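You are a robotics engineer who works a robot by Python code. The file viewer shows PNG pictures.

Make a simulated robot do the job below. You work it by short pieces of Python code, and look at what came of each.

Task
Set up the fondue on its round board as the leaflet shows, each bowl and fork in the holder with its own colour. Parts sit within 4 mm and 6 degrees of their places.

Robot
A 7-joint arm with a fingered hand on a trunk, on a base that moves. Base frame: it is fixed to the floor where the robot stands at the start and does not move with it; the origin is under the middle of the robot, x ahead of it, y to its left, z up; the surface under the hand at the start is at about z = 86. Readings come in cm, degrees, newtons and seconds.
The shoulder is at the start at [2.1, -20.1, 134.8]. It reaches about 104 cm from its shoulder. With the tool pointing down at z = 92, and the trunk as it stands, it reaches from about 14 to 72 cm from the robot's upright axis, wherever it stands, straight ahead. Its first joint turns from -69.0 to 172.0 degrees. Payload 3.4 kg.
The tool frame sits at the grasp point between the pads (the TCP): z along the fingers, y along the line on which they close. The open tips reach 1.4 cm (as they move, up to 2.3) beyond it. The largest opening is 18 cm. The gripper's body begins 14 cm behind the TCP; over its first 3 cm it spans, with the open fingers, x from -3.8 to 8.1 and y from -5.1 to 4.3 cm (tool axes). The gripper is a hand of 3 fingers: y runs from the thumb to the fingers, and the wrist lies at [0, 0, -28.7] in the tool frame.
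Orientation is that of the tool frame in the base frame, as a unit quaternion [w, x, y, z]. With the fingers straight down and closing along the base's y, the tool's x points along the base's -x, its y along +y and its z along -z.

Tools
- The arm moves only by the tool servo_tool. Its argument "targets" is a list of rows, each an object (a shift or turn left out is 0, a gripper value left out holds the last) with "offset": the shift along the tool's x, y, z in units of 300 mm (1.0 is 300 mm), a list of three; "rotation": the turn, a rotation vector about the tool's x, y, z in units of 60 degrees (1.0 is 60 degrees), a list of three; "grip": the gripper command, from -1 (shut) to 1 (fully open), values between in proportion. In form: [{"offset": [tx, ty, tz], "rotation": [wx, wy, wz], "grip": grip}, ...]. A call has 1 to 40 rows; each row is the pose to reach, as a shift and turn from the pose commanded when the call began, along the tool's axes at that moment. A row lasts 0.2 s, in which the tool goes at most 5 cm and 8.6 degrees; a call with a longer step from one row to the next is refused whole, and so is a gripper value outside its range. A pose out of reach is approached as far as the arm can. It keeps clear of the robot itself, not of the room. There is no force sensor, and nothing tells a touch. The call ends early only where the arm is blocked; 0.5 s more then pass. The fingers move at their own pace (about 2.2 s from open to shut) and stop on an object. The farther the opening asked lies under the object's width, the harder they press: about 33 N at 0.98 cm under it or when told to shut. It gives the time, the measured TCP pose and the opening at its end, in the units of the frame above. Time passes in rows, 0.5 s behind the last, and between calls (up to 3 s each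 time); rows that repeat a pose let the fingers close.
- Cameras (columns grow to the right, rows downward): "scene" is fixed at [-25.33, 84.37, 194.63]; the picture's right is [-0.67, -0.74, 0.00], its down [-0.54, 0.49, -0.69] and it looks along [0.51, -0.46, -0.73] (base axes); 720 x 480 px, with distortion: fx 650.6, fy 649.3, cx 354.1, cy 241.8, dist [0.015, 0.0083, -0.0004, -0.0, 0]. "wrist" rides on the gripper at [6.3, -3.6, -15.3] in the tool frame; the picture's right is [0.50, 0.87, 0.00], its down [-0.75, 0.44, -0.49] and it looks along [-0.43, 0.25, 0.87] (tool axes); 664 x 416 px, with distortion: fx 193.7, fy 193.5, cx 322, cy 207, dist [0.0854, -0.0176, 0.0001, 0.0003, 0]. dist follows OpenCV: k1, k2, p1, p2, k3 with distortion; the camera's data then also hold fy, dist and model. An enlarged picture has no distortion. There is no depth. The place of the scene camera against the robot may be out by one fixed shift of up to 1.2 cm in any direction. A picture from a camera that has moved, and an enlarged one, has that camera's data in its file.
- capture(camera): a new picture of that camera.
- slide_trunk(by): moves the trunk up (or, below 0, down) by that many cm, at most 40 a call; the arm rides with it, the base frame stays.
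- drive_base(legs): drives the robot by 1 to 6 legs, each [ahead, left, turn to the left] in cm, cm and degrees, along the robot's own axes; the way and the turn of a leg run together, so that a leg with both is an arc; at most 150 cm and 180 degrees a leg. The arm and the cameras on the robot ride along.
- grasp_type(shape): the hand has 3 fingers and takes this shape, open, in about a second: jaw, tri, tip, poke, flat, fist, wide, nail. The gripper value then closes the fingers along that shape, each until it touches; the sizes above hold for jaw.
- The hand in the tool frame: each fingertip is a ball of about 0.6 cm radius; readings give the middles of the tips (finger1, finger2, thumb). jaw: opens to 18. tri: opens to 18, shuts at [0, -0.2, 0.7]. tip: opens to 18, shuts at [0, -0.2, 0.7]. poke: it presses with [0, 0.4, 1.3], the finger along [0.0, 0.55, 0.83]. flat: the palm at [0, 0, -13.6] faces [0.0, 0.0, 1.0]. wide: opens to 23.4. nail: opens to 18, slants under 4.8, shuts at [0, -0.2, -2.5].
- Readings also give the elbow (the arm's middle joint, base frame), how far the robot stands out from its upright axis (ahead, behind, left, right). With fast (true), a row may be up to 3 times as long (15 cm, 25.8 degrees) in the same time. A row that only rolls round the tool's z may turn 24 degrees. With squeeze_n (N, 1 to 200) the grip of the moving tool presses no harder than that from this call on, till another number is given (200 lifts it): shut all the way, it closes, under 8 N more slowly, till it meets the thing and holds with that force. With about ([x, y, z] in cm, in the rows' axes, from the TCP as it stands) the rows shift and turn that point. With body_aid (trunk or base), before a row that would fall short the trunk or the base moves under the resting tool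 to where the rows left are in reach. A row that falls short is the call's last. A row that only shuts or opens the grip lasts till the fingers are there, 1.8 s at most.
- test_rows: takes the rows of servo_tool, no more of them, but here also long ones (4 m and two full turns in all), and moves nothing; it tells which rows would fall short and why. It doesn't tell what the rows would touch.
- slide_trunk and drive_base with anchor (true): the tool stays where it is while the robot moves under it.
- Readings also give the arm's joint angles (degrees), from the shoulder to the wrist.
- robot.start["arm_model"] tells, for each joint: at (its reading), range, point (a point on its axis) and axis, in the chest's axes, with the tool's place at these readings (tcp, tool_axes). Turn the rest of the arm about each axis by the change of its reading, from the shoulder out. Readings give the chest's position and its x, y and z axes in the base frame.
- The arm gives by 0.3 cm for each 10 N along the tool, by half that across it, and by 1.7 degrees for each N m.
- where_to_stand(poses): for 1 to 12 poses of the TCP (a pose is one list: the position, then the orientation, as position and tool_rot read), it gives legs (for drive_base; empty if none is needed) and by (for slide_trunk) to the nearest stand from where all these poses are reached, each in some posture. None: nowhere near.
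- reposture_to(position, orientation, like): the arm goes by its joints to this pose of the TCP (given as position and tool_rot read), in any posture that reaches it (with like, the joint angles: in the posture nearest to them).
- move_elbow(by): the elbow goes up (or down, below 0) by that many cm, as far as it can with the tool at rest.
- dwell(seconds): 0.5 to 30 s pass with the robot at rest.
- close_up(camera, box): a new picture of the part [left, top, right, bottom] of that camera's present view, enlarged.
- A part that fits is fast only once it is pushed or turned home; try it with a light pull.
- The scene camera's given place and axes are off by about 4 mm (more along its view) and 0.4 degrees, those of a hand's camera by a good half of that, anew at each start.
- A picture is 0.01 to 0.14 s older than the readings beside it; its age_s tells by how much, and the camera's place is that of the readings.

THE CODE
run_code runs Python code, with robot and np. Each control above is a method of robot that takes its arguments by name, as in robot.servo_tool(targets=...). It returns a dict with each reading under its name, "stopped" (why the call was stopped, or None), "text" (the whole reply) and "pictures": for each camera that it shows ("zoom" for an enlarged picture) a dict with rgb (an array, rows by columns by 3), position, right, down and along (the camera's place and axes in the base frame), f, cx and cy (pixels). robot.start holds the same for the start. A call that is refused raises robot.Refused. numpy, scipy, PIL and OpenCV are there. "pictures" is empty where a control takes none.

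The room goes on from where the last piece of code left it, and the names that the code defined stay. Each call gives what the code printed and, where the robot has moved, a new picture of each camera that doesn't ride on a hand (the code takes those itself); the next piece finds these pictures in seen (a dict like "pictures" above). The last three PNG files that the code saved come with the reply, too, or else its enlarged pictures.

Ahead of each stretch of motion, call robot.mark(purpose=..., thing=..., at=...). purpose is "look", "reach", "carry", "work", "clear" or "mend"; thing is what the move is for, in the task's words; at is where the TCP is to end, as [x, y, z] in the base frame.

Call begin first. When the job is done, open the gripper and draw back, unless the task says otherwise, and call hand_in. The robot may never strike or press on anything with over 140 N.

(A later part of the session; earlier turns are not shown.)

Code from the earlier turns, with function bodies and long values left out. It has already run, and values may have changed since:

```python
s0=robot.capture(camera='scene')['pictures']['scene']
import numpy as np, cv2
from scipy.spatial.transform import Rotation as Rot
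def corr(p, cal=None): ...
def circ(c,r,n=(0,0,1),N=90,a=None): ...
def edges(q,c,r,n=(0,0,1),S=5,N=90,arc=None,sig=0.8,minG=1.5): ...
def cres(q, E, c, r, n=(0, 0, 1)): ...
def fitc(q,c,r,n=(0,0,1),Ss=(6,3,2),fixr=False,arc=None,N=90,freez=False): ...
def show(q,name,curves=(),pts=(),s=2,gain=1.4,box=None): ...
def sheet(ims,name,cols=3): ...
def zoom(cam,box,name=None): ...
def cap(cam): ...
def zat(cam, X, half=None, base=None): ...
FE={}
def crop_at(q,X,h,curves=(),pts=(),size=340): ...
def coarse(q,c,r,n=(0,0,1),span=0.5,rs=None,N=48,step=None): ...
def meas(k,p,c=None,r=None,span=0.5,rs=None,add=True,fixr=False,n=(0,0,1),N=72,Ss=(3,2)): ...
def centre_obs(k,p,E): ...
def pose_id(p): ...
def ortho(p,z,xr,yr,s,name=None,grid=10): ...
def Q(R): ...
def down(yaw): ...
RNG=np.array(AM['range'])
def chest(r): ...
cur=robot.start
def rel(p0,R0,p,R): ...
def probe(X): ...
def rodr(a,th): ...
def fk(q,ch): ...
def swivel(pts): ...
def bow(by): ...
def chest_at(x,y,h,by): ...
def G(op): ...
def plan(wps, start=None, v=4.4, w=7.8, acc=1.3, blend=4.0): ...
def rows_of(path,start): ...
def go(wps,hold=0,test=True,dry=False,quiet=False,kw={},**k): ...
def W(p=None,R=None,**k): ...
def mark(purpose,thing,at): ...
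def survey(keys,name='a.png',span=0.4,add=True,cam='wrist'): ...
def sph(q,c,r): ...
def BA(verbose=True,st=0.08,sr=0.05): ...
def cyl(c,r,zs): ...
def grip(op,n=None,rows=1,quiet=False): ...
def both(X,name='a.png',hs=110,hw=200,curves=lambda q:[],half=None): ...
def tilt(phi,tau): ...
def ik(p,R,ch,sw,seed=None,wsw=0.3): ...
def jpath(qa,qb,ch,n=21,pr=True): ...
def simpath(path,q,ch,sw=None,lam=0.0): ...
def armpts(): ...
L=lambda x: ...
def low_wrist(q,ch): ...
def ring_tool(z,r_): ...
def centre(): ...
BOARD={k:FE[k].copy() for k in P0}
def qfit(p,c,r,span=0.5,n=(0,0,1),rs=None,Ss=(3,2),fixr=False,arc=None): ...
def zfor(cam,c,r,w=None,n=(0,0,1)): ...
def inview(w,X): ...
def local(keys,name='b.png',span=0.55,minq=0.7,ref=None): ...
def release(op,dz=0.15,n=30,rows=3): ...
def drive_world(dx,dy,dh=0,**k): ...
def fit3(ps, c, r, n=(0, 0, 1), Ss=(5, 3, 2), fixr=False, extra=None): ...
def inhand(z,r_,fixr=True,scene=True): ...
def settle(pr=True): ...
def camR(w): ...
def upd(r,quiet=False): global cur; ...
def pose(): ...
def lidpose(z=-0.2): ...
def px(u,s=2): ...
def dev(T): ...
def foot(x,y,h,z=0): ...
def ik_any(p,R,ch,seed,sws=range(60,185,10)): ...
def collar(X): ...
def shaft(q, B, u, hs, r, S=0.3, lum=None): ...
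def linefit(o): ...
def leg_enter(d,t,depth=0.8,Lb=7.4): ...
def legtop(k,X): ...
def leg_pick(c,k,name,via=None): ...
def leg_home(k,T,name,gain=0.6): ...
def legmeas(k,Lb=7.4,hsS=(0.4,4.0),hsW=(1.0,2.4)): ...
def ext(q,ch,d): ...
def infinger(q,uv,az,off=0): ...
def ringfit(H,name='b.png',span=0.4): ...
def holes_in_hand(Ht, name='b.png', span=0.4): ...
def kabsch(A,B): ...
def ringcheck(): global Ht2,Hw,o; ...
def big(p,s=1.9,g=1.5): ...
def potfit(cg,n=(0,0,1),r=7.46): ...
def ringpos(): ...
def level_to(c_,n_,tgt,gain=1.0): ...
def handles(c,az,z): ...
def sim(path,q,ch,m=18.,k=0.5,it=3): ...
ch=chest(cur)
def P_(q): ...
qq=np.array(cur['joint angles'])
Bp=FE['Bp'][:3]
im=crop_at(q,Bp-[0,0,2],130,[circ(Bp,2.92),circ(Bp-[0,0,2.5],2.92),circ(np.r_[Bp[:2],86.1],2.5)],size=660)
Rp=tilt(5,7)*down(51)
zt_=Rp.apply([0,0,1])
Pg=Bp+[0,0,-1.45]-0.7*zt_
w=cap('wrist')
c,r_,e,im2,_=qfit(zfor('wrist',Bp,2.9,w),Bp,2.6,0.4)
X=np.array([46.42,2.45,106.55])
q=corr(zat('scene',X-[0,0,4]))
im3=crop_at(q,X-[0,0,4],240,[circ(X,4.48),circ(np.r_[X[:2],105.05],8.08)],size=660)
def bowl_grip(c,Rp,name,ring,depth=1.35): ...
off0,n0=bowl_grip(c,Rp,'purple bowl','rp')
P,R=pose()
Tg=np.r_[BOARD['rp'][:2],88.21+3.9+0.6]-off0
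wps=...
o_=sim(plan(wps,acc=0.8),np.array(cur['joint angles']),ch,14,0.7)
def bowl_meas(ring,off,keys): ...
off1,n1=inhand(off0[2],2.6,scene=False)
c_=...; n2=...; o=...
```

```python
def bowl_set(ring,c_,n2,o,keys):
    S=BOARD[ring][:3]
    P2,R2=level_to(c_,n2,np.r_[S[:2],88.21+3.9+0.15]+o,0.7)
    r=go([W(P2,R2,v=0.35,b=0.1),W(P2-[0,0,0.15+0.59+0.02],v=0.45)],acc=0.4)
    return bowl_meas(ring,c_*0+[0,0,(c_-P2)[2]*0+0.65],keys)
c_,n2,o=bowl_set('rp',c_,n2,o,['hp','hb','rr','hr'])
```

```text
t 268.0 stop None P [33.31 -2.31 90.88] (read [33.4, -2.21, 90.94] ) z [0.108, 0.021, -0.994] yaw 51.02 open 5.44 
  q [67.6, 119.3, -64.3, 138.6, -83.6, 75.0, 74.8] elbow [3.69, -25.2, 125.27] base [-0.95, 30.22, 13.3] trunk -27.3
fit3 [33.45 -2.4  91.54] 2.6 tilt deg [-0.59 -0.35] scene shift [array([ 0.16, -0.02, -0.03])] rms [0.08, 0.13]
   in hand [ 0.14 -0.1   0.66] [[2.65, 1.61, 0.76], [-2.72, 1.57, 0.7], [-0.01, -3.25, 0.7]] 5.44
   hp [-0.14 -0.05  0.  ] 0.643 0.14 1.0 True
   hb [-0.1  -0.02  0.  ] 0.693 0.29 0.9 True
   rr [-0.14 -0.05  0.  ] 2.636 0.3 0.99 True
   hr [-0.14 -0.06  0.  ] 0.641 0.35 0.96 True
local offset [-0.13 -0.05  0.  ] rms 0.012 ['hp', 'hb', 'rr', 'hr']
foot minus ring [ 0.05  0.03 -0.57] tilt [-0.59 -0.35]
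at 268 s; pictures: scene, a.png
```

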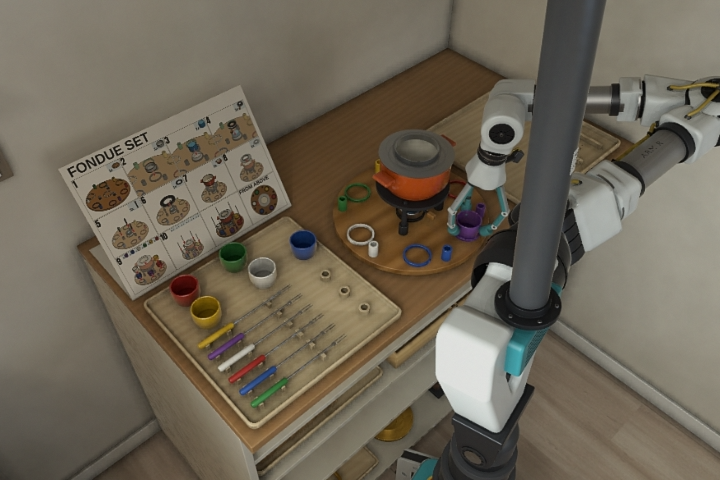

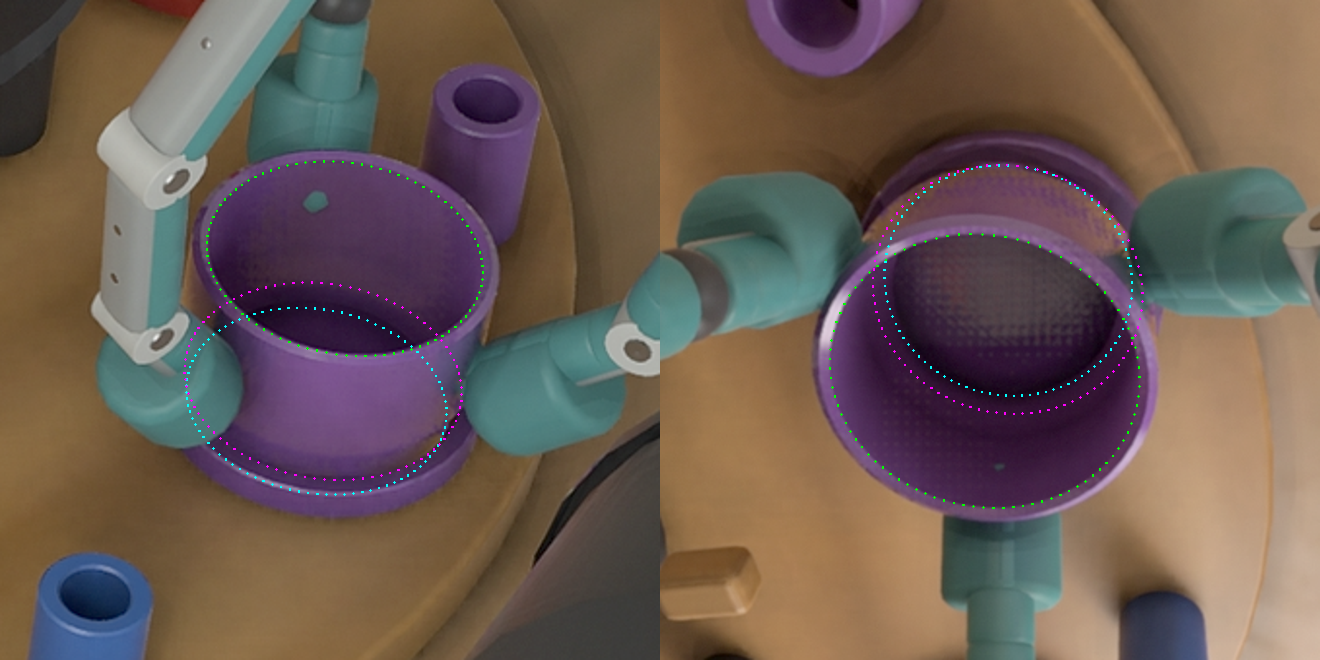

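```python
zf1=zoom('scene',[185,275,365,415]); ortho(zf1,88.2,(27,53),(33,63),42,'a.png',grid=2)
big(zoom('scene',[190,315,310,415]),1.9,1.3).save('b.png'); big(zoom('scene',[240,275,360,375]),1.9,1.3).save('c.png')
```

```text
at 268 s; pictures: a.png, b.png, c.png
```

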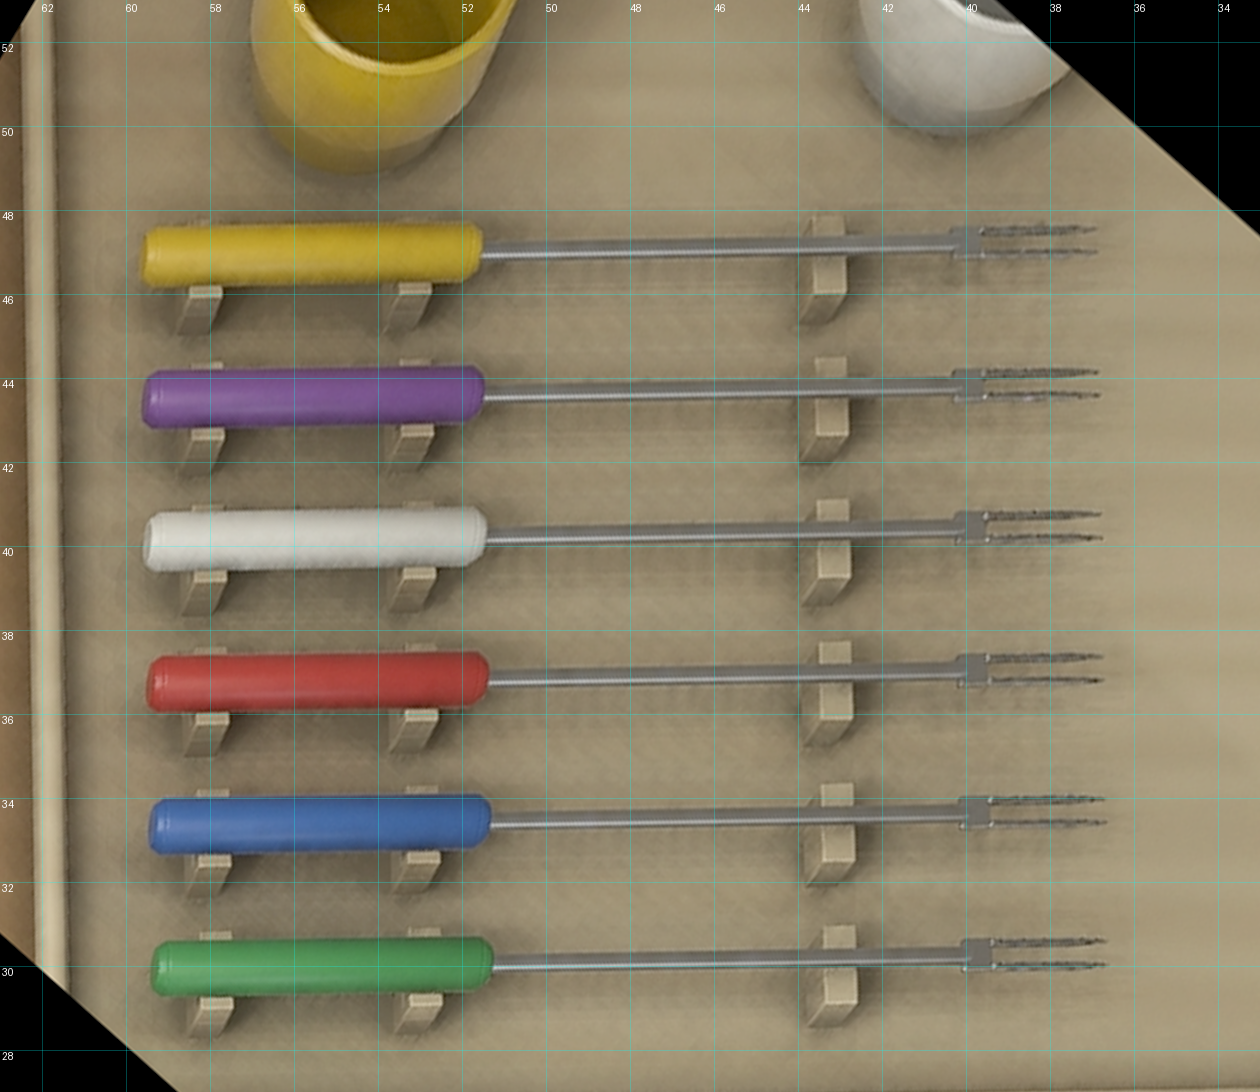

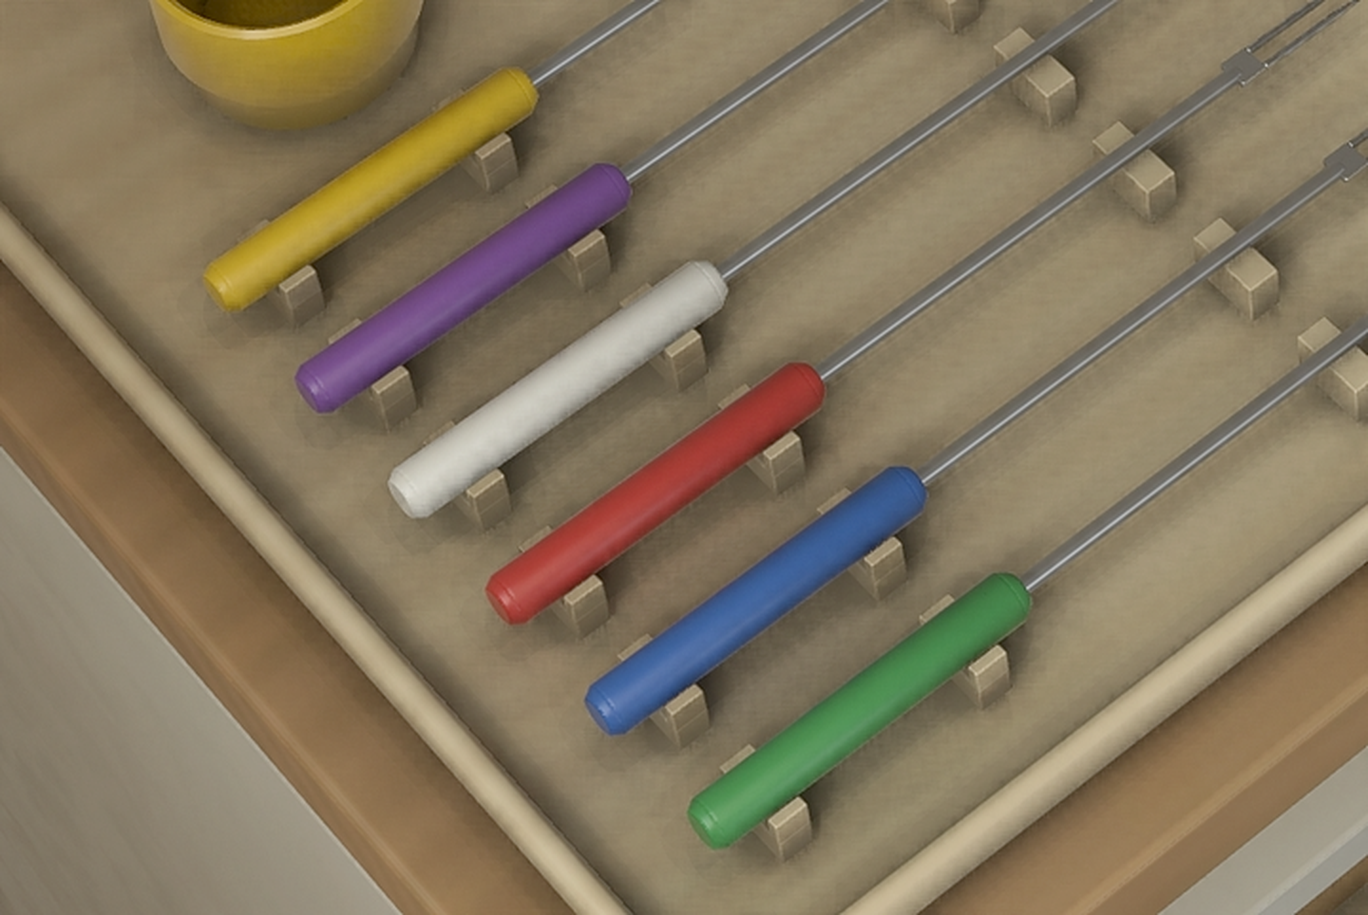

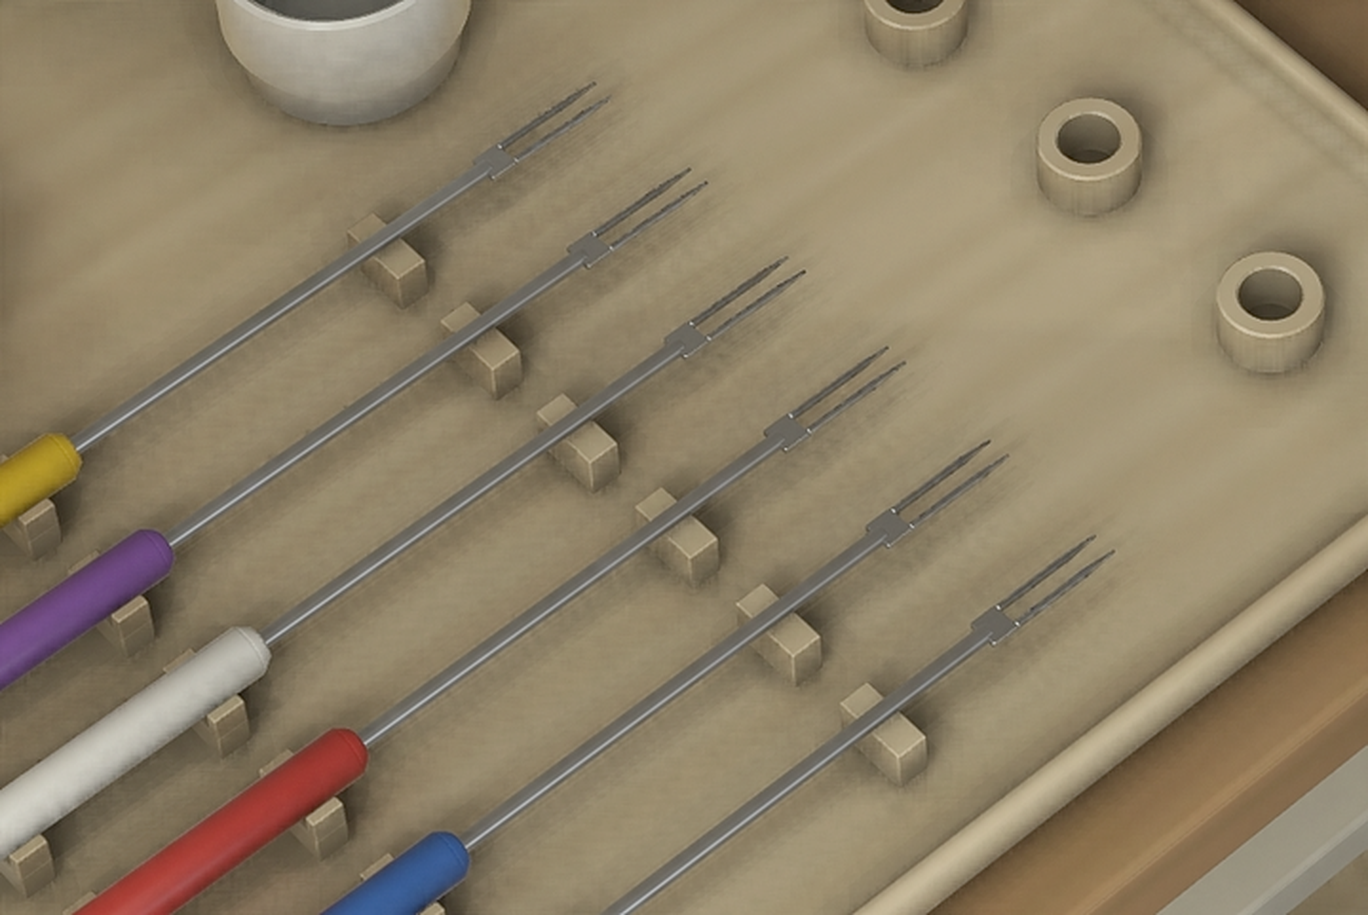

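```python
print(robot.start['text'][:1500] if 'text' in robot.start else robot.start.keys())
w=cap('wrist'); show(corr(w),'w.png',s=2,gain=1.3)
ortho(s0,12,(-35,45),(-45,45),11,'a.png',grid=10)
```

```text
time_s: 0.0
position: [42.66, -41.62, 107.22]
tool_rot: [0.0, 0.001, 1.0, 0.002]
opening: 18.0
shape: jaw
fingertips: [[8.3, 4.76, 0.67], [-8.3, 4.78, 0.78], [0.01, -9.63, 0.74]]
joint angles: [-21.7, 124.6, -2.1, 105.4, -62.1, 58.3, 103.7]
elbow: [13.08, -51.7, 153.84]
trunk travel left (down, up): [-45.3, 8.9]
robot x, y, heading: [0.12, -0.05, 0.0]
stands out: [51.9, 28.1, 26.2, 60.6]
chest position: [0.42, -0.71, 134.75]
chest axes: [[1.0, 0.0, -0.0062], [0.0, 1.0, 0.0057], [0.0062, -0.0057, 1.0]]
at 268 s; pictures: w.png, a.png
```

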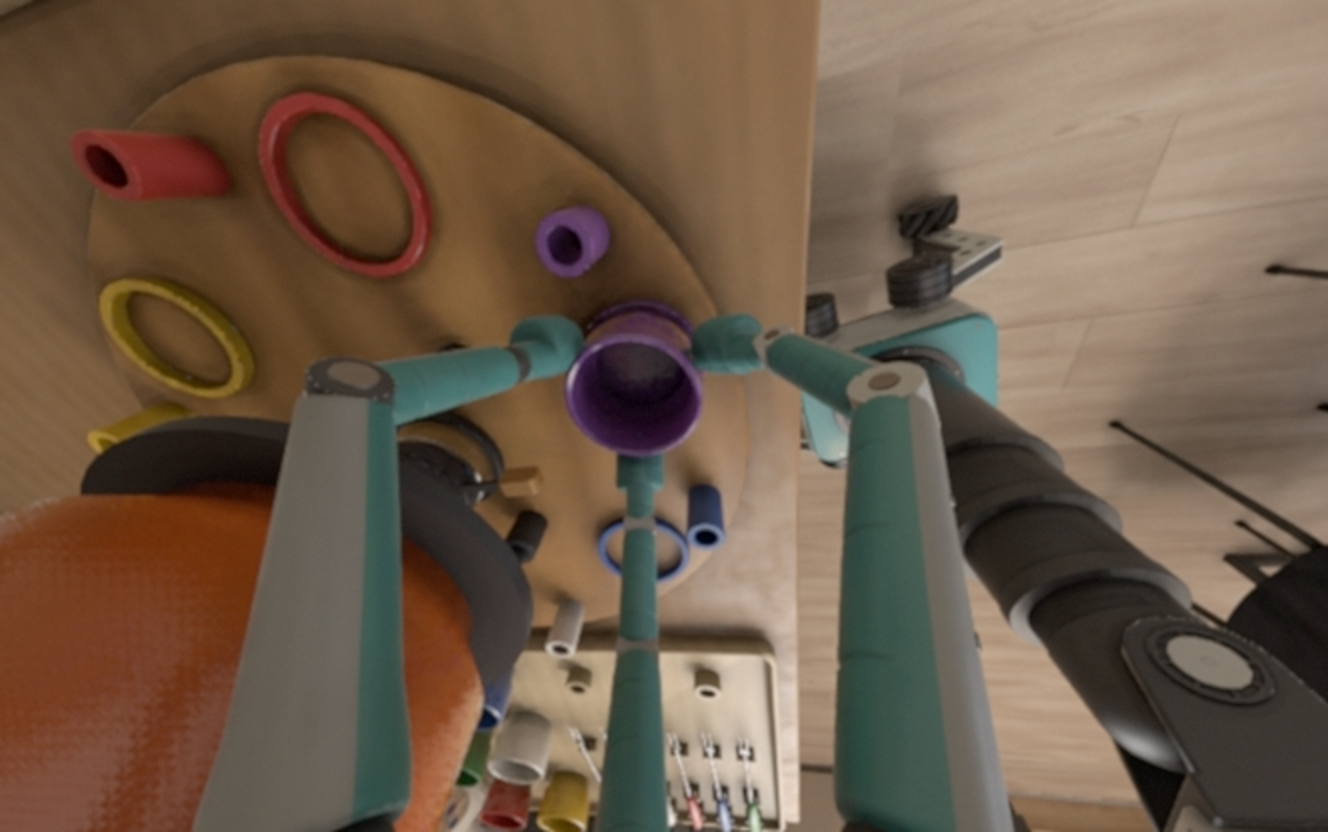

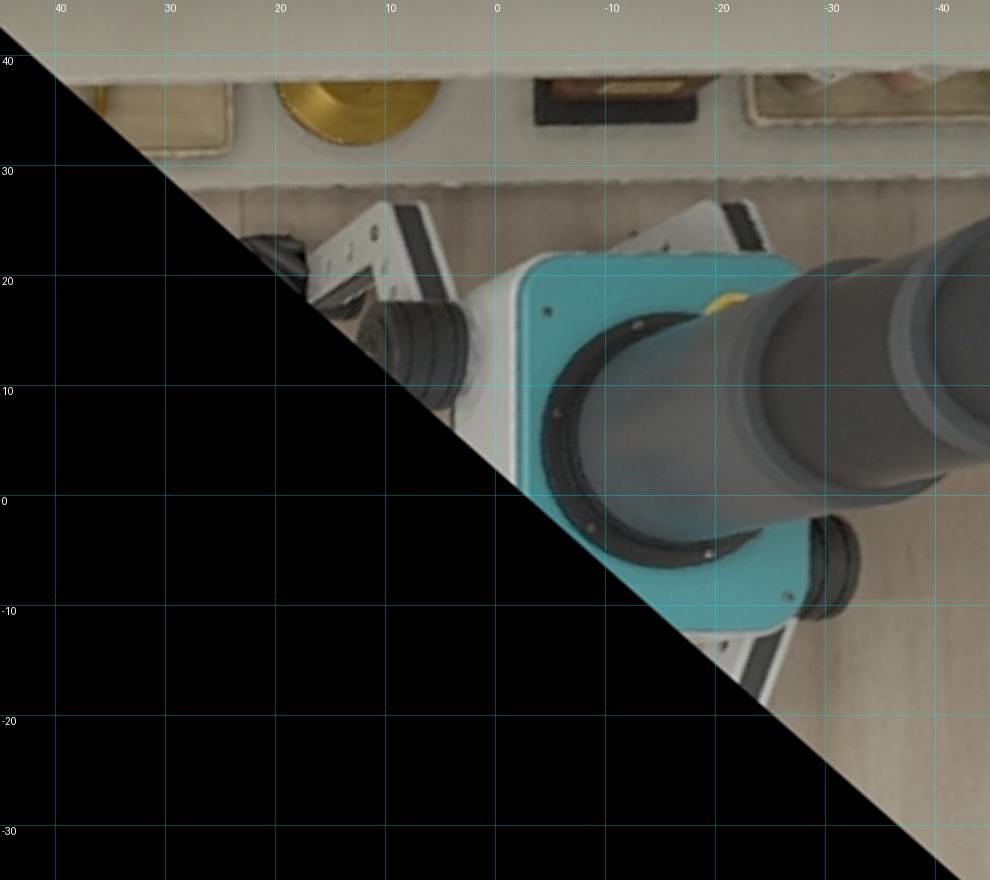

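```python
def Rlev(al,p,phi=0):
    # tool z: heading al, pitched down by p; the tool direction phi (deg from x) is 'up' when p=0
    a=np.radians(al); pp=np.radians(p); h=np.array([np.cos(a),np.sin(a),0]); z=h*np.cos(pp)-np.array([0,0,1])*np.sin(pp); x=h*np.sin(pp)+np.array([0,0,1])*np.cos(pp)
    return Rot.from_matrix(np.c_[x,np.cross(z,x),z])*Rot.from_euler('z',-phi,degrees=True)
FX={'y':46.95,'p':43.55,'w':40.15,'r':36.75,'b':33.35,'g':29.95}
def basex(h): a=np.radians(h); return 26.0-max(22*np.cos(a)+26*np.sin(a),25*np.cos(a)+17*np.sin(a))+0.5
def forkpath(k,al,th,zg,phi=0,n=14):
    H=BOARD['h'+k][:3]; P0=np.array([FX[k],55.4 if zg<95 else 49.3,88.7]); P1=np.r_[H[:2],zg]; out=[]
    far=H[1]<0
    for s in np.linspace(0,1,n):
        zz=np.interp(s,[0,0.15,0.45,0.75,0.9,1],[88.7,100,113 if far else 106,113 if far else 106,102,zg]); u=np.interp(s,[0,0.1,0.85,1],[0,0,1,1])
        ua=np.interp(s,[0,0.15,0.8,1],[0,0,1,1]); up=np.interp(s,[0,0.4 if far else 0.15,0.85,1],[0,0,1,1])
        out.append((np.r_[P0[:2]+(P1[:2]-P0[:2])*u,zz],Rlev(-89+(al+89)*ua,90+th-90*up,phi),None))
    return out
def segd(a,b,c):
    t=np.clip((c-a)@(b-a)/((b-a)@(b-a)),0,1); return np.linalg.norm(a+t*(b-a)-c)
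def evalq(o_,ch):
    err=max(x[3] for x in o_); q=o_[-1][0]; lim=min(np.min(np.minimum(x[0]-RNG[:,0],RNG[:,1]-x[0])) for x in o_[-2:])
    low=low_wrist(q,ch)[0]; pts=o_[-1][1]
    pot=min(segd(x[1][3],x[1][5],np.array([46.5,2.5,101])) for x in o_)
    return err,lim,low,pot
HR={'y':range(55,110,15),'r':range(15,130,15),'p':range(0,135,15),'b':list(range(-105,76,15)),'w':range(-120,15,15),'g':range(-120,-25,15)}
import itertools,time
t0=time.time(); RES={}
for h,yb,by in itertools.product((30,50,70),(30,42,54),(-18,)):
    c2=chest_at(basex(h),yb,h,by); row=[]
    for k in 'yrpbwg':
        good=[]
        pth=forkpath(k,0,10,92.5); qs,e=ik(pth[0][0],pth[0][1],c2,125,seed=[-30,130,30,100,-50,70,100],wsw=0.03)
        if e>0.1: row.append(k+':nopick'); continue
        for al in HR[k]:
            o_=sim(forkpath(k,al,10,92.5),qs,c2,14,0.9,it=4); err,lim,low,pot=evalq(o_,c2)
            if err<1.0 and o_[-1][3]<0.1: good.append((al,round(lim),round(low)))
        row.append(k+':'+str(good))
    print(h,yb,by,round(basex(h),1)); print('   '+'\n   '.join(row))
print(time.time()-t0)
```

```text
30 30 -18 -5.6
   y:[(55, 3, 86)]
   r:nopick
   p:[(45, 8, 86), (60, 1, 86)]
   b:nopick
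   w:nopick
   g:nopick
30 42 -18 -5.6
   y:[]
   r:[]
   p:[]
   b:[(-105, 9, 92), (-90, 5, 90)]
   w:[]
   g:[(-105, 0, 92), (-90, 1, 92), (-75, 3, 92), (-60, 6, 92), (-45, 5, 92), (-30, 0, 92)]
30 54 -18 -5.6
   y:[]
   r:[(15, 0, 86)]
   p:[]
   b:[(-105, 10, 93), (-90, 3, 92)]
   w:[(-120, 6, 92), (-105, 6, 93), (-90, 6, 93), (-75, 6, 93)]
   g:[(-105, 7, 92), (-90, 9, 92), (-75, 13, 92), (-60, 10, 92), (-45, 1, 92)]
50 30 -18 -7.6
   y:[]
   r:[]
   p:[]
   b:[(-105, 11, 91), (-90, 6, 90)]
   w:[(-120, 3, 93), (-105, 4, 93), (-90, 3, 93), (-75, 1, 92), (-60, 0, 91)]
   g:[(-120, 0, 92), (-105, 4, 92), (-90, 6, 92), (-75, 8, 92), (-60, 9, 92), (-45, 8, 93)]
50 42 -18 -7.6
   y:[]
   r:[]
   p:[]
   b:[(-105, 9, 92)]
   w:[(-120, 9, 93), (-105, 10, 93), (-90, 10, 93), (-75, 10, 92)]
   g:[(-120, 7, 92), (-105, 11, 92), (-90, 12, 92), (-75, 12, 92), (-60, 7, 92), (-45, 2, 92)]
50 54 -18 -7.6
   y:[]
   r:[]
   p:[]
   b:nopick
   w:[]
   g:nopick
70 30 -18 -5.5
   y:[]
   r:[]
   p:[]
   b:[(-105, 6, 90)]
   w:[(-120, 10, 93), (-105, 12, 93), (-90, 13, 92), (-75, 9, 91)]
   g:[(-120, 5, 92), (-105, 9, 92), (-90, 11, 92), (-75, 10, 93), (-60, 6, 93), (-45, 3, 93)]
70 42 -18 -5.5
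   y:[]
   r:[]
   p:[]
   b:nopick
   w:[]
   g:nopick
70 54 -18 -5.5
   y:[]
   r:nopick
   p:[]
   b:nopick
   w:[]
   g:nopick
23.981409311294556
at 268 s; pictures: none, as the robot has not moved
```

```python
def ik_fast(p,R,ch,q,sw,n=25):
    Rm=R.as_matrix(); q=np.array(q,float)
    for i in range(n):
        a,b,pts,ax=fk(q,ch); e=np.r_[p-a,30*Rot.from_matrix(Rm@b.T).as_rotvec()]
        J=np.vstack([np.cross(ax,a-pts).T,30*ax.T])
        s,w_,el=pts[1],pts[5],pts[3]; u=(w_-s)/np.linalg.norm(w_-s); rv=(el-s)-((el-s)@u)*u; tv=np.cross(u,rv); tv/=np.linalg.norm(tv)
        Je=np.cross(ax,el-pts)@tv; Je[3:]=0
        s0_=swivel(pts); p2=pts.copy(); p2[3]=el+0.01*tv; sg=np.sign((swivel(p2)-s0_+180)%360-180)
        es=np.radians((sw-s0_+180)%360-180)*np.linalg.norm(rv)*sg
        J=np.vstack([J,Je]); e=np.r_[e,es]; dq=J.T@np.linalg.solve(J@J.T+1.0*np.eye(7),e); dq=np.degrees(dq); q=q+dq*min(1,30/np.abs(dq).max())
        if np.linalg.norm(e)<0.02: break
    q=(q+180)%360-180
    return q,np.linalg.norm(e)
def variants(q):
    out=[]
    for sh in (0,1):
        for wf in (0,1):
            v=q.copy()
            if sh: v[0]+=180; v[1]=180-v[1]; v[2]+=180
            if wf: v[4]+=180; v[5]*=-1; v[6]+=180
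            out.append((v+180)%360-180)
    return out
t0=time.time()
for h,yb,by in itertools.product((30,45),(26,34),(-18,)):
    c2=chest_at(basex(h),yb,h,by); print(h,yb,by,fk(qq,c2)[2][1])
    for k in 'yrp':
        for al in HR[k]:
            res=[]
            for sw in (90,120,150,180):
                X=np.r_[BOARD['h'+k][:2],92.5]; Rl=Rlev(al,10)
                for seed in ([-20,115,0,70,-120,70,100],[-20,115,0,70,40,-70,-60]):
                    q,e=ik_fast(X,Rl,c2,seed,sw)
                    mg=np.min(np.minimum(q-RNG[:,0],RNG[:,1]-q))
                    if e<0.05 and mg>0: res.append((sw,int(np.sign(q[5])),round(mg),round(low_wrist(q,c2)[0])))
            if res: print('  ',k,al,sorted(set(res)))
print(time.time()-t0)
```

```text
30 26 -18 [  9.85  11.81 116.76]
   y 55 [(90, -1, 11, 93), (90, 1, 12, 86), (120, 1, 25, 88), (150, -1, 32, 91), (150, 1, 35, 91), (180, -1, 29, 92), (180, 1, 28, 92)]
   y 70 [(90, -1, 8, 93), (90, 1, 5, 86), (120, 1, 23, 87), (150, -1, 19, 91), (150, 1, 38, 89), (180, -1, 22, 92), (180, 1, 22, 91)]
   y 85 [(90, -1, 8, 93), (120, 1, 10, 87), (150, -1, 9, 92), (150, 1, 21, 88), (180, -1, 10, 91), (180, 1, 10, 90)]
   r 15 [(120, -1, 0, 92), (150, -1, 15, 93), (150, 1, 7, 92), (180, -1, 27, 93), (180, 1, 7, 92)]
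   r 30 [(120, -1, 3, 92), (120, 1, 4, 90), (150, -1, 17, 92), (150, 1, 16, 93), (180, -1, 27, 92), (180, 1, 19, 93)]
   r 45 [(90, 1, 1, 86), (120, 1, 11, 88), (150, -1, 22, 91), (150, 1, 22, 91), (180, -1, 29, 92), (180, 1, 29, 93)]
   r 60 [(90, -1, 9, 93), (90, 1, 11, 86), (120, 1, 17, 87), (150, -1, 15, 91), (150, 1, 25, 90), (180, -1, 21, 92), (180, 1, 21, 92)]
   r 75 [(90, -1, 9, 93), (90, 1, 15, 86), (120, 1, 14, 87), (150, -1, 6, 92), (150, 1, 21, 89), (180, -1, 10, 92), (180, 1, 10, 91)]
   r 90 [(90, 1, 5, 87), (120, 1, 3, 87), (150, 1, 6, 89)]
   p 15 [(180, -1, 5, 93)]
   p 30 [(180, -1, 14, 93), (180, 1, 5, 92)]
   p 45 [(150, -1, 4, 92), (150, 1, 4, 92), (180, -1, 20, 92), (180, 1, 11, 93)]
   p 60 [(150, -1, 6, 91), (150, 1, 11, 91), (180, -1, 25, 92), (180, 1, 19, 93)]
   p 75 [(120, 1, 9, 88), (150, 1, 16, 90), (180, -1, 19, 92), (180, 1, 19, 93)]
   p 90 [(90, -1, 8, 93), (90, 1, 9, 86), (120, 1, 17, 88), (150, 1, 20, 90), (180, -1, 12, 92), (180, 1, 13, 93)]
   p 105 [(90, -1, 1, 92), (90, 1, 1, 87), (120, 1, 9, 88), (150, 1, 11, 91), (180, -1, 5, 92), (180, 1, 7, 93)]
   p 120 [(120, -1, 0, 92), (120, 1, 0, 88), (150, 1, 4, 91), (180, 1, 3, 93)]
30 34 -18 [  9.85  19.81 116.76]
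   y 55 [(90, -1, 9, 93), (90, 1, 14, 86), (120, 1, 20, 87), (150, -1, 25, 91), (150, 1, 37, 89), (180, -1, 26, 92), (180, 1, 26, 91)]
   y 70 [(90, -1, 9, 93), (90, 1, 3, 86), (120, 1, 12, 87), (150, -1, 13, 92), (150, 1, 27, 88), (180, -1, 15, 91), (180, 1, 15, 90)]
   y 85 [(120, 1, 10, 87)]
   r 15 [(150, -1, 14, 92), (150, 1, 13, 93), (180, -1, 26, 92), (180, 1, 19, 93)]
   r 30 [(120, 1, 5, 88), (150, -1, 18, 92), (150, 1, 17, 91), (180, -1, 29, 92), (180, 1, 28, 93)]
   r 45 [(90, -1, 4, 93), (90, 1, 5, 86), (120, 1, 14, 87), (150, -1, 20, 91), (150, 1, 18, 89), (180, -1, 23, 92), (180, 1, 23, 91)]
   r 60 [(90, -1, 9, 93), (90, 1, 17, 86), (120, 1, 12, 87), (150, -1, 10, 92), (150, 1, 15, 89), (180, -1, 12, 91), (180, 1, 12, 90)]
   r 75 [(90, -1, 7, 92), (90, 1, 5, 87), (150, -1, 0, 92), (150, 1, 3, 88)]
   p 0 [(180, -1, 1, 93)]
   p 15 [(180, -1, 7, 93), (180, 1, 2, 92)]
   p 30 [(180, -1, 13, 92), (180, 1, 4, 93)]
   p 45 [(150, -1, 6, 91), (150, 1, 6, 90), (180, -1, 18, 92), (180, 1, 7, 93)]
   p 60 [(120, 1, 3, 87), (150, -1, 4, 91), (150, 1, 8, 90), (180, -1, 17, 92), (180, 1, 11, 93)]
   p 75 [(90, -1, 3, 93), (90, 1, 4, 86), (120, 1, 13, 88), (150, 1, 10, 90), (180, -1, 9, 92), (180, 1, 9, 93)]
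   p 90 [(90, -1, 0, 92), (90, 1, 0, 87), (120, 1, 6, 88), (150, 1, 7, 90), (180, -1, 1, 92), (180, 1, 1, 93)]
45 26 -18 [ 11.11  16.28 116.76]
   y 55 [(90, -1, 4, 93), (90, 1, 5, 86), (120, 1, 15, 88), (150, -1, 25, 91), (150, 1, 24, 90), (180, -1, 28, 92), (180, 1, 28, 92)]
   y 70 [(90, -1, 8, 93), (90, 1, 15, 86), (120, 1, 15, 87), (150, -1, 16, 92), (150, 1, 22, 89), (180, -1, 18, 91), (180, 1, 18, 90)]
   y 85 [(90, -1, 11, 93), (90, 1, 8, 86), (120, 1, 5, 87), (150, -1, 6, 92), (150, 1, 15, 88), (180, -1, 6, 91), (180, 1, 6, 90)]
   r 15 [(180, -1, 11, 92), (180, 1, 13, 93)]
   r 30 [(150, -1, 3, 92), (150, 1, 2, 92), (180, -1, 12, 92), (180, 1, 9, 93)]
   r 45 [(150, -1, 9, 91), (150, 1, 8, 90), (180, -1, 14, 92), (180, 1, 7, 92)]
   r 60 [(120, 1, 6, 87), (150, -1, 12, 91), (150, 1, 6, 89), (180, -1, 14, 92), (180, 1, 4, 91)]
   r 75 [(90, -1, 8, 93), (90, 1, 10, 86), (120, 1, 9, 87), (150, -1, 3, 92), (150, 1, 1, 89), (180, -1, 5, 91)]
   p 45 [(180, -1, 3, 92)]
   p 60 [(180, -1, 7, 92)]
   p 75 [(150, 1, 2, 90), (180, -1, 12, 92)]
   p 90 [(120, 1, 4, 88), (150, 1, 4, 90), (180, -1, 7, 92), (180, 1, 0, 93)]
   p 105 [(120, 1, 2, 88), (150, 1, 4, 91), (180, -1, 1, 92), (180, 1, 1, 93)]
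45 34 -18 [ 11.11  24.28 116.76]
   y 55 [(90, -1, 7, 93), (90, 1, 8, 86), (120, 1, 15, 87), (150, -1, 21, 92), (150, 1, 14, 89), (180, -1, 23, 91), (180, 1, 23, 90)]
   y 70 [(90, -1, 10, 93), (90, 1, 15, 86), (120, 1, 7, 87), (150, -1, 10, 92), (150, 1, 5, 88), (180, -1, 10, 91), (180, 1, 10, 89)]
   r 15 [(180, -1, 6, 92), (180, 1, 7, 93)]
   r 30 [(150, -1, 4, 91), (150, 1, 4, 90), (180, -1, 5, 92), (180, 1, 1, 92)]
   r 45 [(120, 1, 0, 87), (150, -1, 11, 92), (150, 1, 2, 89), (180, -1, 3, 91)]
   r 60 [(90, -1, 4, 93), (90, 1, 6, 86), (120, 1, 8, 87), (150, -1, 7, 92)]
   p 60 [(150, -1, 1, 91), (180, -1, 0, 92)]
   p 75 [(180, -1, 2, 92)]
14.093128681182861
at 268 s; pictures: none, as the robot has not moved
```

```python
def handpts(op=2.0):
    S=[]; rho=op/2+0.6
    for az in (30,150,270):
        u=np.array([np.cos(np.radians(az)),np.sin(np.radians(az)),0]); dip=1.9-op*0.115; pip=2.9-op*0.26
        K=[rho*u+[0,0,0.7],(rho+dip)*u+[0,0,-2.0],(rho+pip)*u+[0,0,-6.3],3.2*u+[0,0,-14]]
        for i,(n,r_) in enumerate(((3,0.62),(3,0.75),(5,0.95))):
            for t in np.linspace(0,1,n,endpoint=False): S.append(np.r_[K[i]+(K[i+1]-K[i])*t,r_])
    for z,r_ in ((-16.5,4.2),(-19.5,3.8),(-23,3.6),(-26,4.0)): S.append([0,0,z,r_])
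    S+= [[6.6,-3.8,-16.2,2.0],[5,-2.9,-18,1.2]]
    return np.array(S,float)
def cyl_d(X,c,r,z0,z1):
    dr=np.linalg.norm(X[:,:2]-c,axis=1)-r; dz=np.maximum(z0-X[:,2],X[:,2]-z1); return np.where((dr<0)&(dz<0),np.maximum(dr,dz),np.hypot(np.maximum(dr,0),np.maximum(dz,0)))
def box_d(X,lo,hi):
    d=np.maximum(np.array(lo)-X,X-np.array(hi)); return np.where((d<0).all(1),d.max(1),np.linalg.norm(np.maximum(d,0),axis=1))
C2=np.array([46.45,2.5])
def obstacles(bowls=(),forks=(),skip=()):
    O={'pot':lambda X:cyl_d(X,C2,8.25,95.4,105.1),'collar':lambda X:cyl_d(X,C2,4.8,105,106.7),'legs':lambda X:cyl_d(X,C2,7.9,87,96),
       'handles':lambda X:box_d(X,[44.25,-8.2,102.5],[48.65,13.2,103.4]),'table':lambda X:box_d(X,[26,-60,0],[92,65,87.5]),'wall':lambda X:X[:,1]+60.6,'back':lambda X:90.5-X[:,0],
       'leaflet':lambda X:np.maximum((68+0.55*(X[:,2]-86)-X[:,0])*0.87,np.maximum(20-X[:,1],X[:,2]-116))}
    for k in 'yrpbwg': O['h'+k]=(lambda X,k=k:cyl_d(X,BOARD['h'+k][:2],1.08,87,90.75))
    for k in 'yrpbwg':
        if k in bowls: O['bowl'+k]=(lambda X,k=k:cyl_d(X,BOARD['r'+k][:2],2.95,87,91.55))
        else: O['bowl'+k]=(lambda X,k=k:cyl_d(X,FE['B'+k][:2],2.95,86,90.55))
    for k in forks: O['fork'+k]=(lambda X,k=k:cyl_d(X,BOARD['h'+k][:2],0.75,87,110.4))
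    return {k:v for k,v in O.items() if k not in skip}
def body(x,ch,HP,load=None):
    q,pts,ax,_=x; a,b,_,_=fk(q,ch); S=[np.c_[a+HP[:,:3]@b.T,HP[:,3]]]
    if load is not None: S.append(np.c_[a+load[:,:3]@b.T,load[:,3]])
    w_=pts[5]; n=ax[5]; el=pts[3]; f=(el-w_)/np.linalg.norm(el-w_)
    A=[np.r_[w_,4.6],np.r_[w_-4*n,4.4],np.r_[w_-7*n,4.3],np.r_[w_-5.5*n+5*f,4.6]]+[np.r_[w_+(el-w_)*t,4.6] for t in np.linspace(0.25,0.85,5)]+[np.r_[el,8.0]]+[np.r_[el+(pts[1]-el)*t,5.5] for t in (0.3,0.55)]
    return np.vstack(S+[np.array(A)])
def clear(o_,ch,O,HP,load=None):
    best=(99,None,None)
    for i,x in enumerate(o_):
        S=body(x,ch,HP,load)
        for k,f in O.items():
            d=f(S[:,:3])-S[:,3]; j=int(np.argmin(d))
            if d[j]<best[0]: best=(round(float(d[j]),1),k,(i,j))
        # own trunk and chest
        cp,cR=ch; Xs=S[:-3]; L=(Xs[:,:3]-cp)@cR
        d=np.minimum(box_d(L,[-9,-14,-24],[8,10,8]),cyl_d(Xs[:,:3],cp[:2]-3*cR[:2,0],8.5,0,200))-Xs[:,3]; j=int(np.argmin(d))
        if d[j]<best[0]: best=(round(float(d[j]),1),'self',(i,j))
    return best
GY=48.8; LG=59.4-GY   # grip point along the fork, and its distance from the handle's end
def forkload(th,Lg=LG):
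    f=np.array([np.cos(np.radians(th)),0,-np.sin(np.radians(th))]); return np.array([np.r_[np.array([0,-0.3,0.7])+f*t,0.6 if t<8-Lg else 0.35] for t in np.linspace(-Lg+0.6,22.6-Lg,12)])
def fork_wps(k,al,th,par):
    H=BOARD['h'+k][:3]; Rf=Rlev(al,th); out=(H[:2]-C2)/np.linalg.norm(H[:2]-C2)
    Pf=np.r_[H[:2],90.71+0.7+LG]-Rf.apply([0,-0.3,0.7]); R0=Rlev(-89.15,90+th); P0=np.array([FX[k],GY,88.0])-R0.apply([0,-0.3,0.7])
    if H[1]<0:
        am,pm,a2,p2,ou=par
        w=[W(P0+[0,-1,9],R0,v=2.5,b=4),W([0.5*(P0[0]+H[0]),20,113],Rlev(am,pm),b=8),W(np.r_[H[:2]+ou*out,114],Rlev(a2,p2),b=5),W(Pf+np.r_[0.3*ou*out,5],Rf,b=2),W(Pf,v=1.5)]
    else:
        am,pm,ou=par[0],par[1],par[4]
        w=[W(P0+[0,-1,9],R0,v=2.5,b=4),W(np.r_[0.5*(P0[:2]+H[:2]+ou*out),106],Rlev(am,pm),b=8),W(Pf+np.r_[0.3*ou*out,4],Rf,b=2),W(Pf,v=1.5)]
    return (P0,R0),w
def trial(k,al,th,par,c2,qs,placed):
    st,w=fork_wps(k,al,th,par); pth=plan(w,st,v=6,w=12,acc=4); o_=sim(pth,qs,c2,14,1.0,it=3)
    err=max(x[3] for x in o_); lim=np.min(np.minimum(o_[-1][0]-RNG[:,0],RNG[:,1]-o_[-1][0]))
    if err>0.6: return -err,None
    jump=max(np.abs(o_[i+1][0]-o_[i][0]).max() for i in range(len(o_)-1))
    cl=clear(o_[2:],c2,obstacles('yrpbwg',placed,['h'+k]),handpts(1.0),forkload(th))
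    return min(cl[0],3)+min(lim,15)*0.15-max(0,jump-25)*0.05-len(pth)*0.02,(cl,round(lim),round(jump),len(pth),o_[-1][0].round(0))
rng=np.random.default_rng(0); t0=time.time(); th=3
for h,yb in ((35,31),(42,31),(42,36)):
    c2=chest_at(basex(h),yb,h,-18); print(h,yb); placed=[]
    for k in 'yrpgwb':
        st,_=fork_wps(k,0,th,(0,0,0,0,0)); qs,e=ik(st[0],st[1],c2,125,seed=[-30,130,30,100,-50,70,100],wsw=0.03)
        best=(-99,)
        for n in range(45 if k in 'yrp' else 25):
            al=rng.choice(list(HR[k])); 
            par=(rng.uniform(-70,20),rng.uniform(50,95),rng.uniform(al-70,al),rng.uniform(10,70),rng.uniform(2,8)) if k in 'yrp' else (0.5*(al-89)+rng.uniform(-20,20),rng.uniform(35,65),0,0,rng.uniform(2,8))
            s,info=trial(k,al,th,par,c2,qs,placed)
            if s>best[0]: best=(round(s,2),al,np.round(par),info)
        print('  ',k,'pick',round(e,2),qs.round(0),best); placed.append(k)
print(time.time()-t0)
```

```text
35 31
   y pick 0.0 [-48. 142.  39. 103. -64.  57.  79.] (np.float64(-0.68), np.int64(55), array([18., 93., -5., 68.,  7.]), None)
   r pick 0.0 [-47. 145.  43. 116. -69.  55.  97.] (np.float64(-0.96), np.int64(45), array([-60.,  70.,   3.,  24.,   6.]), None)
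   p pick 0.0 [-47. 142.  40. 108. -66.  57.  84.] (np.float64(0.88), np.int64(60), array([ 8., 62., 37., 44.,  6.]), ((2.7, 'bowlp', (23, 39)), 7, 72, 26, array([ -35.,   19.,   94.,   87.,  -47.,  108., -165.])))
   g pick 0.01 [-51. 147.  52. 124. -75.  58. 112.] (np.float64(2.26), np.int64(-30), array([-56.,  46.,   0.,   0.,   6.]), ((2.6, 'bowlg', (14, 39)), 0, 14, 17, array([ -43.,  147.,   12.,  139., -133.,  115.,   76.])))
   w pick 0.0 [-47. 143.  41. 112. -68.  56.  91.] (np.float64(-8.61), np.int64(-120), array([-105.,   60.,    0.,    0.,    2.]), None)
   b pick 0.0 [-47. 147.  45. 120. -71.  55. 103.] (np.float64(2.73), np.int64(-105), array([-98.,  53.,   0.,   0.,   3.]), ((2.7, 'bowlb', (12, 39)), 2, 11, 15, array([-49., 145.,  11., 123., -61., 113., 104.])))
42 31
   y pick 0.0 [-42. 134.  30. 106. -65.  57.  79.] (np.float64(3.95), np.int64(55), array([-63.,  51.,   0.,  18.,   7.]), ((2.4, 'pot', (22, 28)), 14, 27, 25, array([  71.,  128., -104.,   79., -150.,  -71.,  -29.])))
   r pick 0.0 [-41. 137.  35. 120. -71.  55.  98.] (np.float64(-0.28), np.int64(60), array([-70.,  68.,  20.,  42.,   6.]), ((0.1, 'collar', (11, 39)), 1, 25, 26, array([ 150.,  142.,  -81.,   58.,  -60.,  112., -171.])))
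   p pick 0.0 [-41. 135.  31. 111. -67.  56.  85.] (np.float64(-6.66), np.int64(0), array([ 12.,  66., -51.,  54.,   5.]), None)
   g pick 0.0 [-43. 142.  41. 127. -74.  54. 112.] (np.float64(2.6), np.int64(-45), array([-85.,  45.,   0.,   0.,   2.]), ((2.7, 'bowlg', (14, 39)), 2, 12, 17, array([ -42.,  144.,    8.,  129., -117.,  113.,   77.])))
   w pick 0.0 [-41. 136.  33. 116. -69.  55.  91.] (np.float64(-5.53), np.int64(-105), array([-77.,  51.,   0.,   0.,   3.]), None)
   b pick 0.0 [-42. 139.  38. 124. -73.  54. 104.] (np.float64(3.27), np.int64(-105), array([-113.,   43.,    0.,    0.,    3.]), ((2.7, 'bowlb', (13, 39)), 6, 10, 16, array([-43., 141.,   0., 126., -62., 109., 102.])))
42 36
   y pick 0.0 [-34. 129.  22. 111. -67.  56.  77.] (np.float64(3.49), np.int64(55), array([ -6.,  91., -13.,  12.,   8.]), ((2.4, 'pot', (11, 39)), 22, 37, 28, array([  65.,  123., -108.,   67., -142.,  -82.,  -30.])))
   r pick 0.0 [-33. 132.  27. 126. -73.  54.  96.] (np.float64(1.09), np.int64(45), array([-58.,  82.,  -4.,  56.,   6.]), ((1.7, 'collar', (10, 39)), 1, 31, 26, array([ 155.,  146.,  -68.,   63.,  -72.,  108., -166.])))
   p pick 0.0 [-33. 130.  23. 117. -69.  55.  83.] (np.float64(-7.42), np.int64(75), array([-23.,  64.,   7.,  63.,   4.]), None)
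   g pick 0.0 [-36. 136.  34. 134. -77.  53. 111.] (np.float64(3.04), np.int64(-60), array([-93.,  46.,   0.,   0.,   4.]), ((2.7, 'bowlg', (13, 39)), 4, 11, 16, array([ -40.,  143.,    3.,  120., -109.,  111.,   73.])))
   w pick 0.0 [-33. 131.  25. 121. -71.  54.  89.] (np.float64(-2.73), np.int64(-105), array([-100.,   41.,    0.,    0.,    3.]), None)
   b pick 0.0 [-35. 134.  30. 130. -75.  53. 103.] (np.float64(3.29), np.int64(-90), array([-84.,  51.,   0.,   0.,   5.]), ((2.7, 'bowlb', (12, 39)), 6, 10, 15, array([-45., 140.,  -0., 138., -75., 108., 110.])))
59.116846561431885
at 268 s; pictures: none, as the robot has not moved
```

```python
def fdir(th,phi): return np.array([np.cos(np.radians(th))*np.cos(np.radians(phi)),np.cos(np.radians(th))*np.sin(np.radians(phi)),-np.sin(np.radians(th))])
def gpt(phi,e=0.1): return np.array([e*np.sin(np.radians(phi)),-e*np.cos(np.radians(phi)),0.7])*[ (1 if phi%120==0 else -1)]*1 if False else np.array([0,0,0.7])
def forkload(th,phi=0,Lg=LG):
    f=fdir(th,phi); return np.array([np.r_[np.array([0,0,0.7])+f*t,0.6 if t<8-Lg else 0.35] for t in np.linspace(-Lg+0.6,22.6-Lg,12)])
def fork_wps(k,al,th,phi,par):
    H=BOARD['h'+k][:3]; Rf=Rlev(al,th,phi); out=(H[:2]-C2)/np.linalg.norm(H[:2]-C2)
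    Pf=np.r_[H[:2],90.71+0.7+LG]-Rf.apply([0,0,0.7]); R0=Rlev(-89.15,90+th,phi); P0=np.array([FX[k],GY,88.0])-R0.apply([0,0,0.7])
    ua,pm,ub,p2,ou,zm=par; am=-89+(al+89)*ua; a2=-89+(al+89)*ub
    if H[1]<0:
        w=[W(P0+[0,-1,9],R0,v=2.5,b=4),W([0.5*(P0[0]+H[0]),20,zm],Rlev(am,pm,phi),b=8),W(np.r_[H[:2]+ou*out,zm+1],Rlev(a2,p2,phi),b=5),W(Pf+np.r_[0.2*ou*out,4],Rf,b=2),W(Pf,v=1.5)]
    else:
        w=[W(P0+[0,-1,9],R0,v=2.5,b=4),W(np.r_[0.5*(P0[:2]+H[:2]+ou*out),zm-6],Rlev(am,pm,phi),b=8),W(Pf+np.r_[0.2*ou*out,4],Rf,b=2),W(Pf,v=1.5)]
    return (P0,R0),w
def margin(q): return np.min(np.minimum(q-RNG[:,0],RNG[:,1]-q))
def trial(k,al,th,phi,par,c2,qs,placed):
    st,w=fork_wps(k,al,th,phi,par); pth=plan(w,st,v=6,w=12,acc=4); o_=sim(pth,qs,c2,14,1.0,it=3)
    err=max(x[3] for x in o_); lim=margin(o_[-1][0])
    if err>0.6: return -err,None
    jump=max(np.abs(o_[i+1][0]-o_[i][0]).max() for i in range(len(o_)-1))
    cl=clear(o_[2:],c2,obstacles('yrpbwg',placed,['h'+k]),handpts(0.4),forkload(th,phi))
    return min(cl[0],3)+min(lim,15)*0.15-max(0,jump-20)*0.08-len(pth)*0.04,(cl,round(lim),round(jump),len(pth),o_[-1][0].round(0))
HR={'y':[45,60,75,90,105],'r':[0,15,30,45,60,75,90,105],'p':[15,30,45,60,75,90,105],'b':[-120,-105,-90,-75,60,75,90],'w':[-135,-120,-105,-90,-75,-60],'g':[-120,-105,-90,-75,-60,-45,-30]}
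def pickq(k,th,phi,c2,sw=125):
    st,_=fork_wps(k,0,th,phi,(0,0,0,0,0,0)); out=[]
    for seed in ([-20,120,10,110,-110,40,0],[-20,120,10,110,-110,40,150],[-20,120,10,110,-110,40,-150]):
        q,e=ik_fast(st[0],st[1],c2,seed,sw,n=40)
        if e<0.05:
            for v in variants(q)[:2]:
                if margin(v)>0 and not any(np.abs(v-o).max()<2 for o in out): out.append(v)
    return out
th=40
for h,yb in ((13.3,30),(30,33),(40,32)):
    c2=chest_at(basex(h),yb,h,-18); print(h,yb)
    for k in 'yg':
        for sw in (100,125,150): print('  ',k,sw,[q.round(0) for q in pickq(k,th,0,c2,sw)])
```

```text
13.3 30
   y 100 []
   y 125 []
   y 150 []
   g 100 []
   g 125 []
   g 150 []
30 33
   y 100 []
   y 125 [array([-39., 125.,  12., 121., -31.,  12.,  26.]), array([ -39.,  125.,   12.,  121.,  149.,  -12., -154.])]
   y 150 [array([ -30.,  145.,    9.,  136.,  117.,    7., -104.]), array([-30., 145.,   9., 136., -63.,  -7.,  76.]), array([-32., 144.,  16., 126.,   5.,   6.,  12.])]
   g 100 []
   g 125 [array([ -42.,  128.,   35.,  144., -121.,   23.,  133.]), array([-42., 128.,  35., 144.,  59., -23., -47.])]
   g 150 []
40 32
   y 100 [array([-49.,  97.,  38., 118., -75.,  37.,  61.]), array([ -49.,   97.,   38.,  118.,  105.,  -37., -119.])]
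   y 125 [array([-21., 118.,  -9., 123., -30.,  12.,  23.]), array([ -21.,  118.,   -9.,  123.,  150.,  -12., -157.])]
   y 150 [array([ -21.,  138.,   -6.,  139.,  114.,    7., -104.]), array([-21., 138.,  -6., 139., -66.,  -7.,  76.]), array([-22., 138.,   2., 127.,   8.,   7.,   7.])]
   g 100 []
   g 125 []
   g 150 []
at 268 s; pictures: none, as the robot has not moved
```

```python
def ikb(p,R,ch,sw,seed,wsw=0.03):
    q,e=ik(np.array(p,float),R,ch,sw,seed=seed,wsw=wsw); return q,e
def pickq(k,th,phi,c2,sws=(105,125)):
    st,_=fork_wps(k,0,th,phi,(0,0,0,0,0,0)); out=[]
    for sw in sws:
        for q5,q6,q7 in ((-70,35,60),(-70,35,-120),(100,-35,-120),(100,-35,60)):
            q,e=ikb(st[0],st[1],c2,sw,[-35,115,25,115,q5,q6,((q7+phi+180)%360)-180],0.3)
            if e<0.05 and margin(q)>2 and not any(np.abs(q-o).max()<4 for o in out): out.append(q)
    return out
t0=time.time()
for x,yb,h in ((-10,27,35),(-12,30,35),(-10,30,42)):
    c2=chest_at(x,yb,h,-18); print(x,yb,h,fk(qq,c2)[2][1])
    for k in 'yg':
        for q in pickq(k,40,0,c2): print('  ',k,q.round(0),round(swivel(fk(q,c2)[2])))
print(time.time()-t0)
```

```text
-10 27 35 [  6.59  14.21 116.76]
   y [-64. 112.  54. 129.  82. -32. -84.] 105
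   y [-43. 127.  16. 113. -26.  13.  26.] 125
   y [-41. 125.  23. 129.  83. -13. -78.] 125
   g [ -44.  130.   34.  134. -113.   21.  127.] 125
-12 30 35 [  4.59  17.21 116.76]
   y [-63. 110.  49. 106. -61.  33.  50.] 105
   y [-60. 109.  52. 127.  90. -33. -94.] 105
   y [-39. 124.  11. 113. -21.  16.  17.] 125
   y [-38. 122.  22. 127. 100. -16. -97.] 125
   g [ -60.  109.   52.  133. -100.   34.   98.] 105
   g [ -37.  125.   23.  133. -100.   16.  107.] 125
-10 30 42 [  8.02  19.33 116.76]
   y [-38. 101.  24. 113. -66.  32.  54.] 105
   y [-29. 100.  18. 134.  84. -32. -89.] 105
   y [-23. 118.  -7. 119. -26.  13.  20.] 125
   y [-20. 117.  -0. 134.  86. -13. -85.] 125
   g [ -40.  101.   32.  140. -106.   35.  105.] 105
   g [ -25.  119.   12.  141. -113.   20.  122.] 125
5.289851427078247
at 268 s; pictures: none, as the robot has not moved
```

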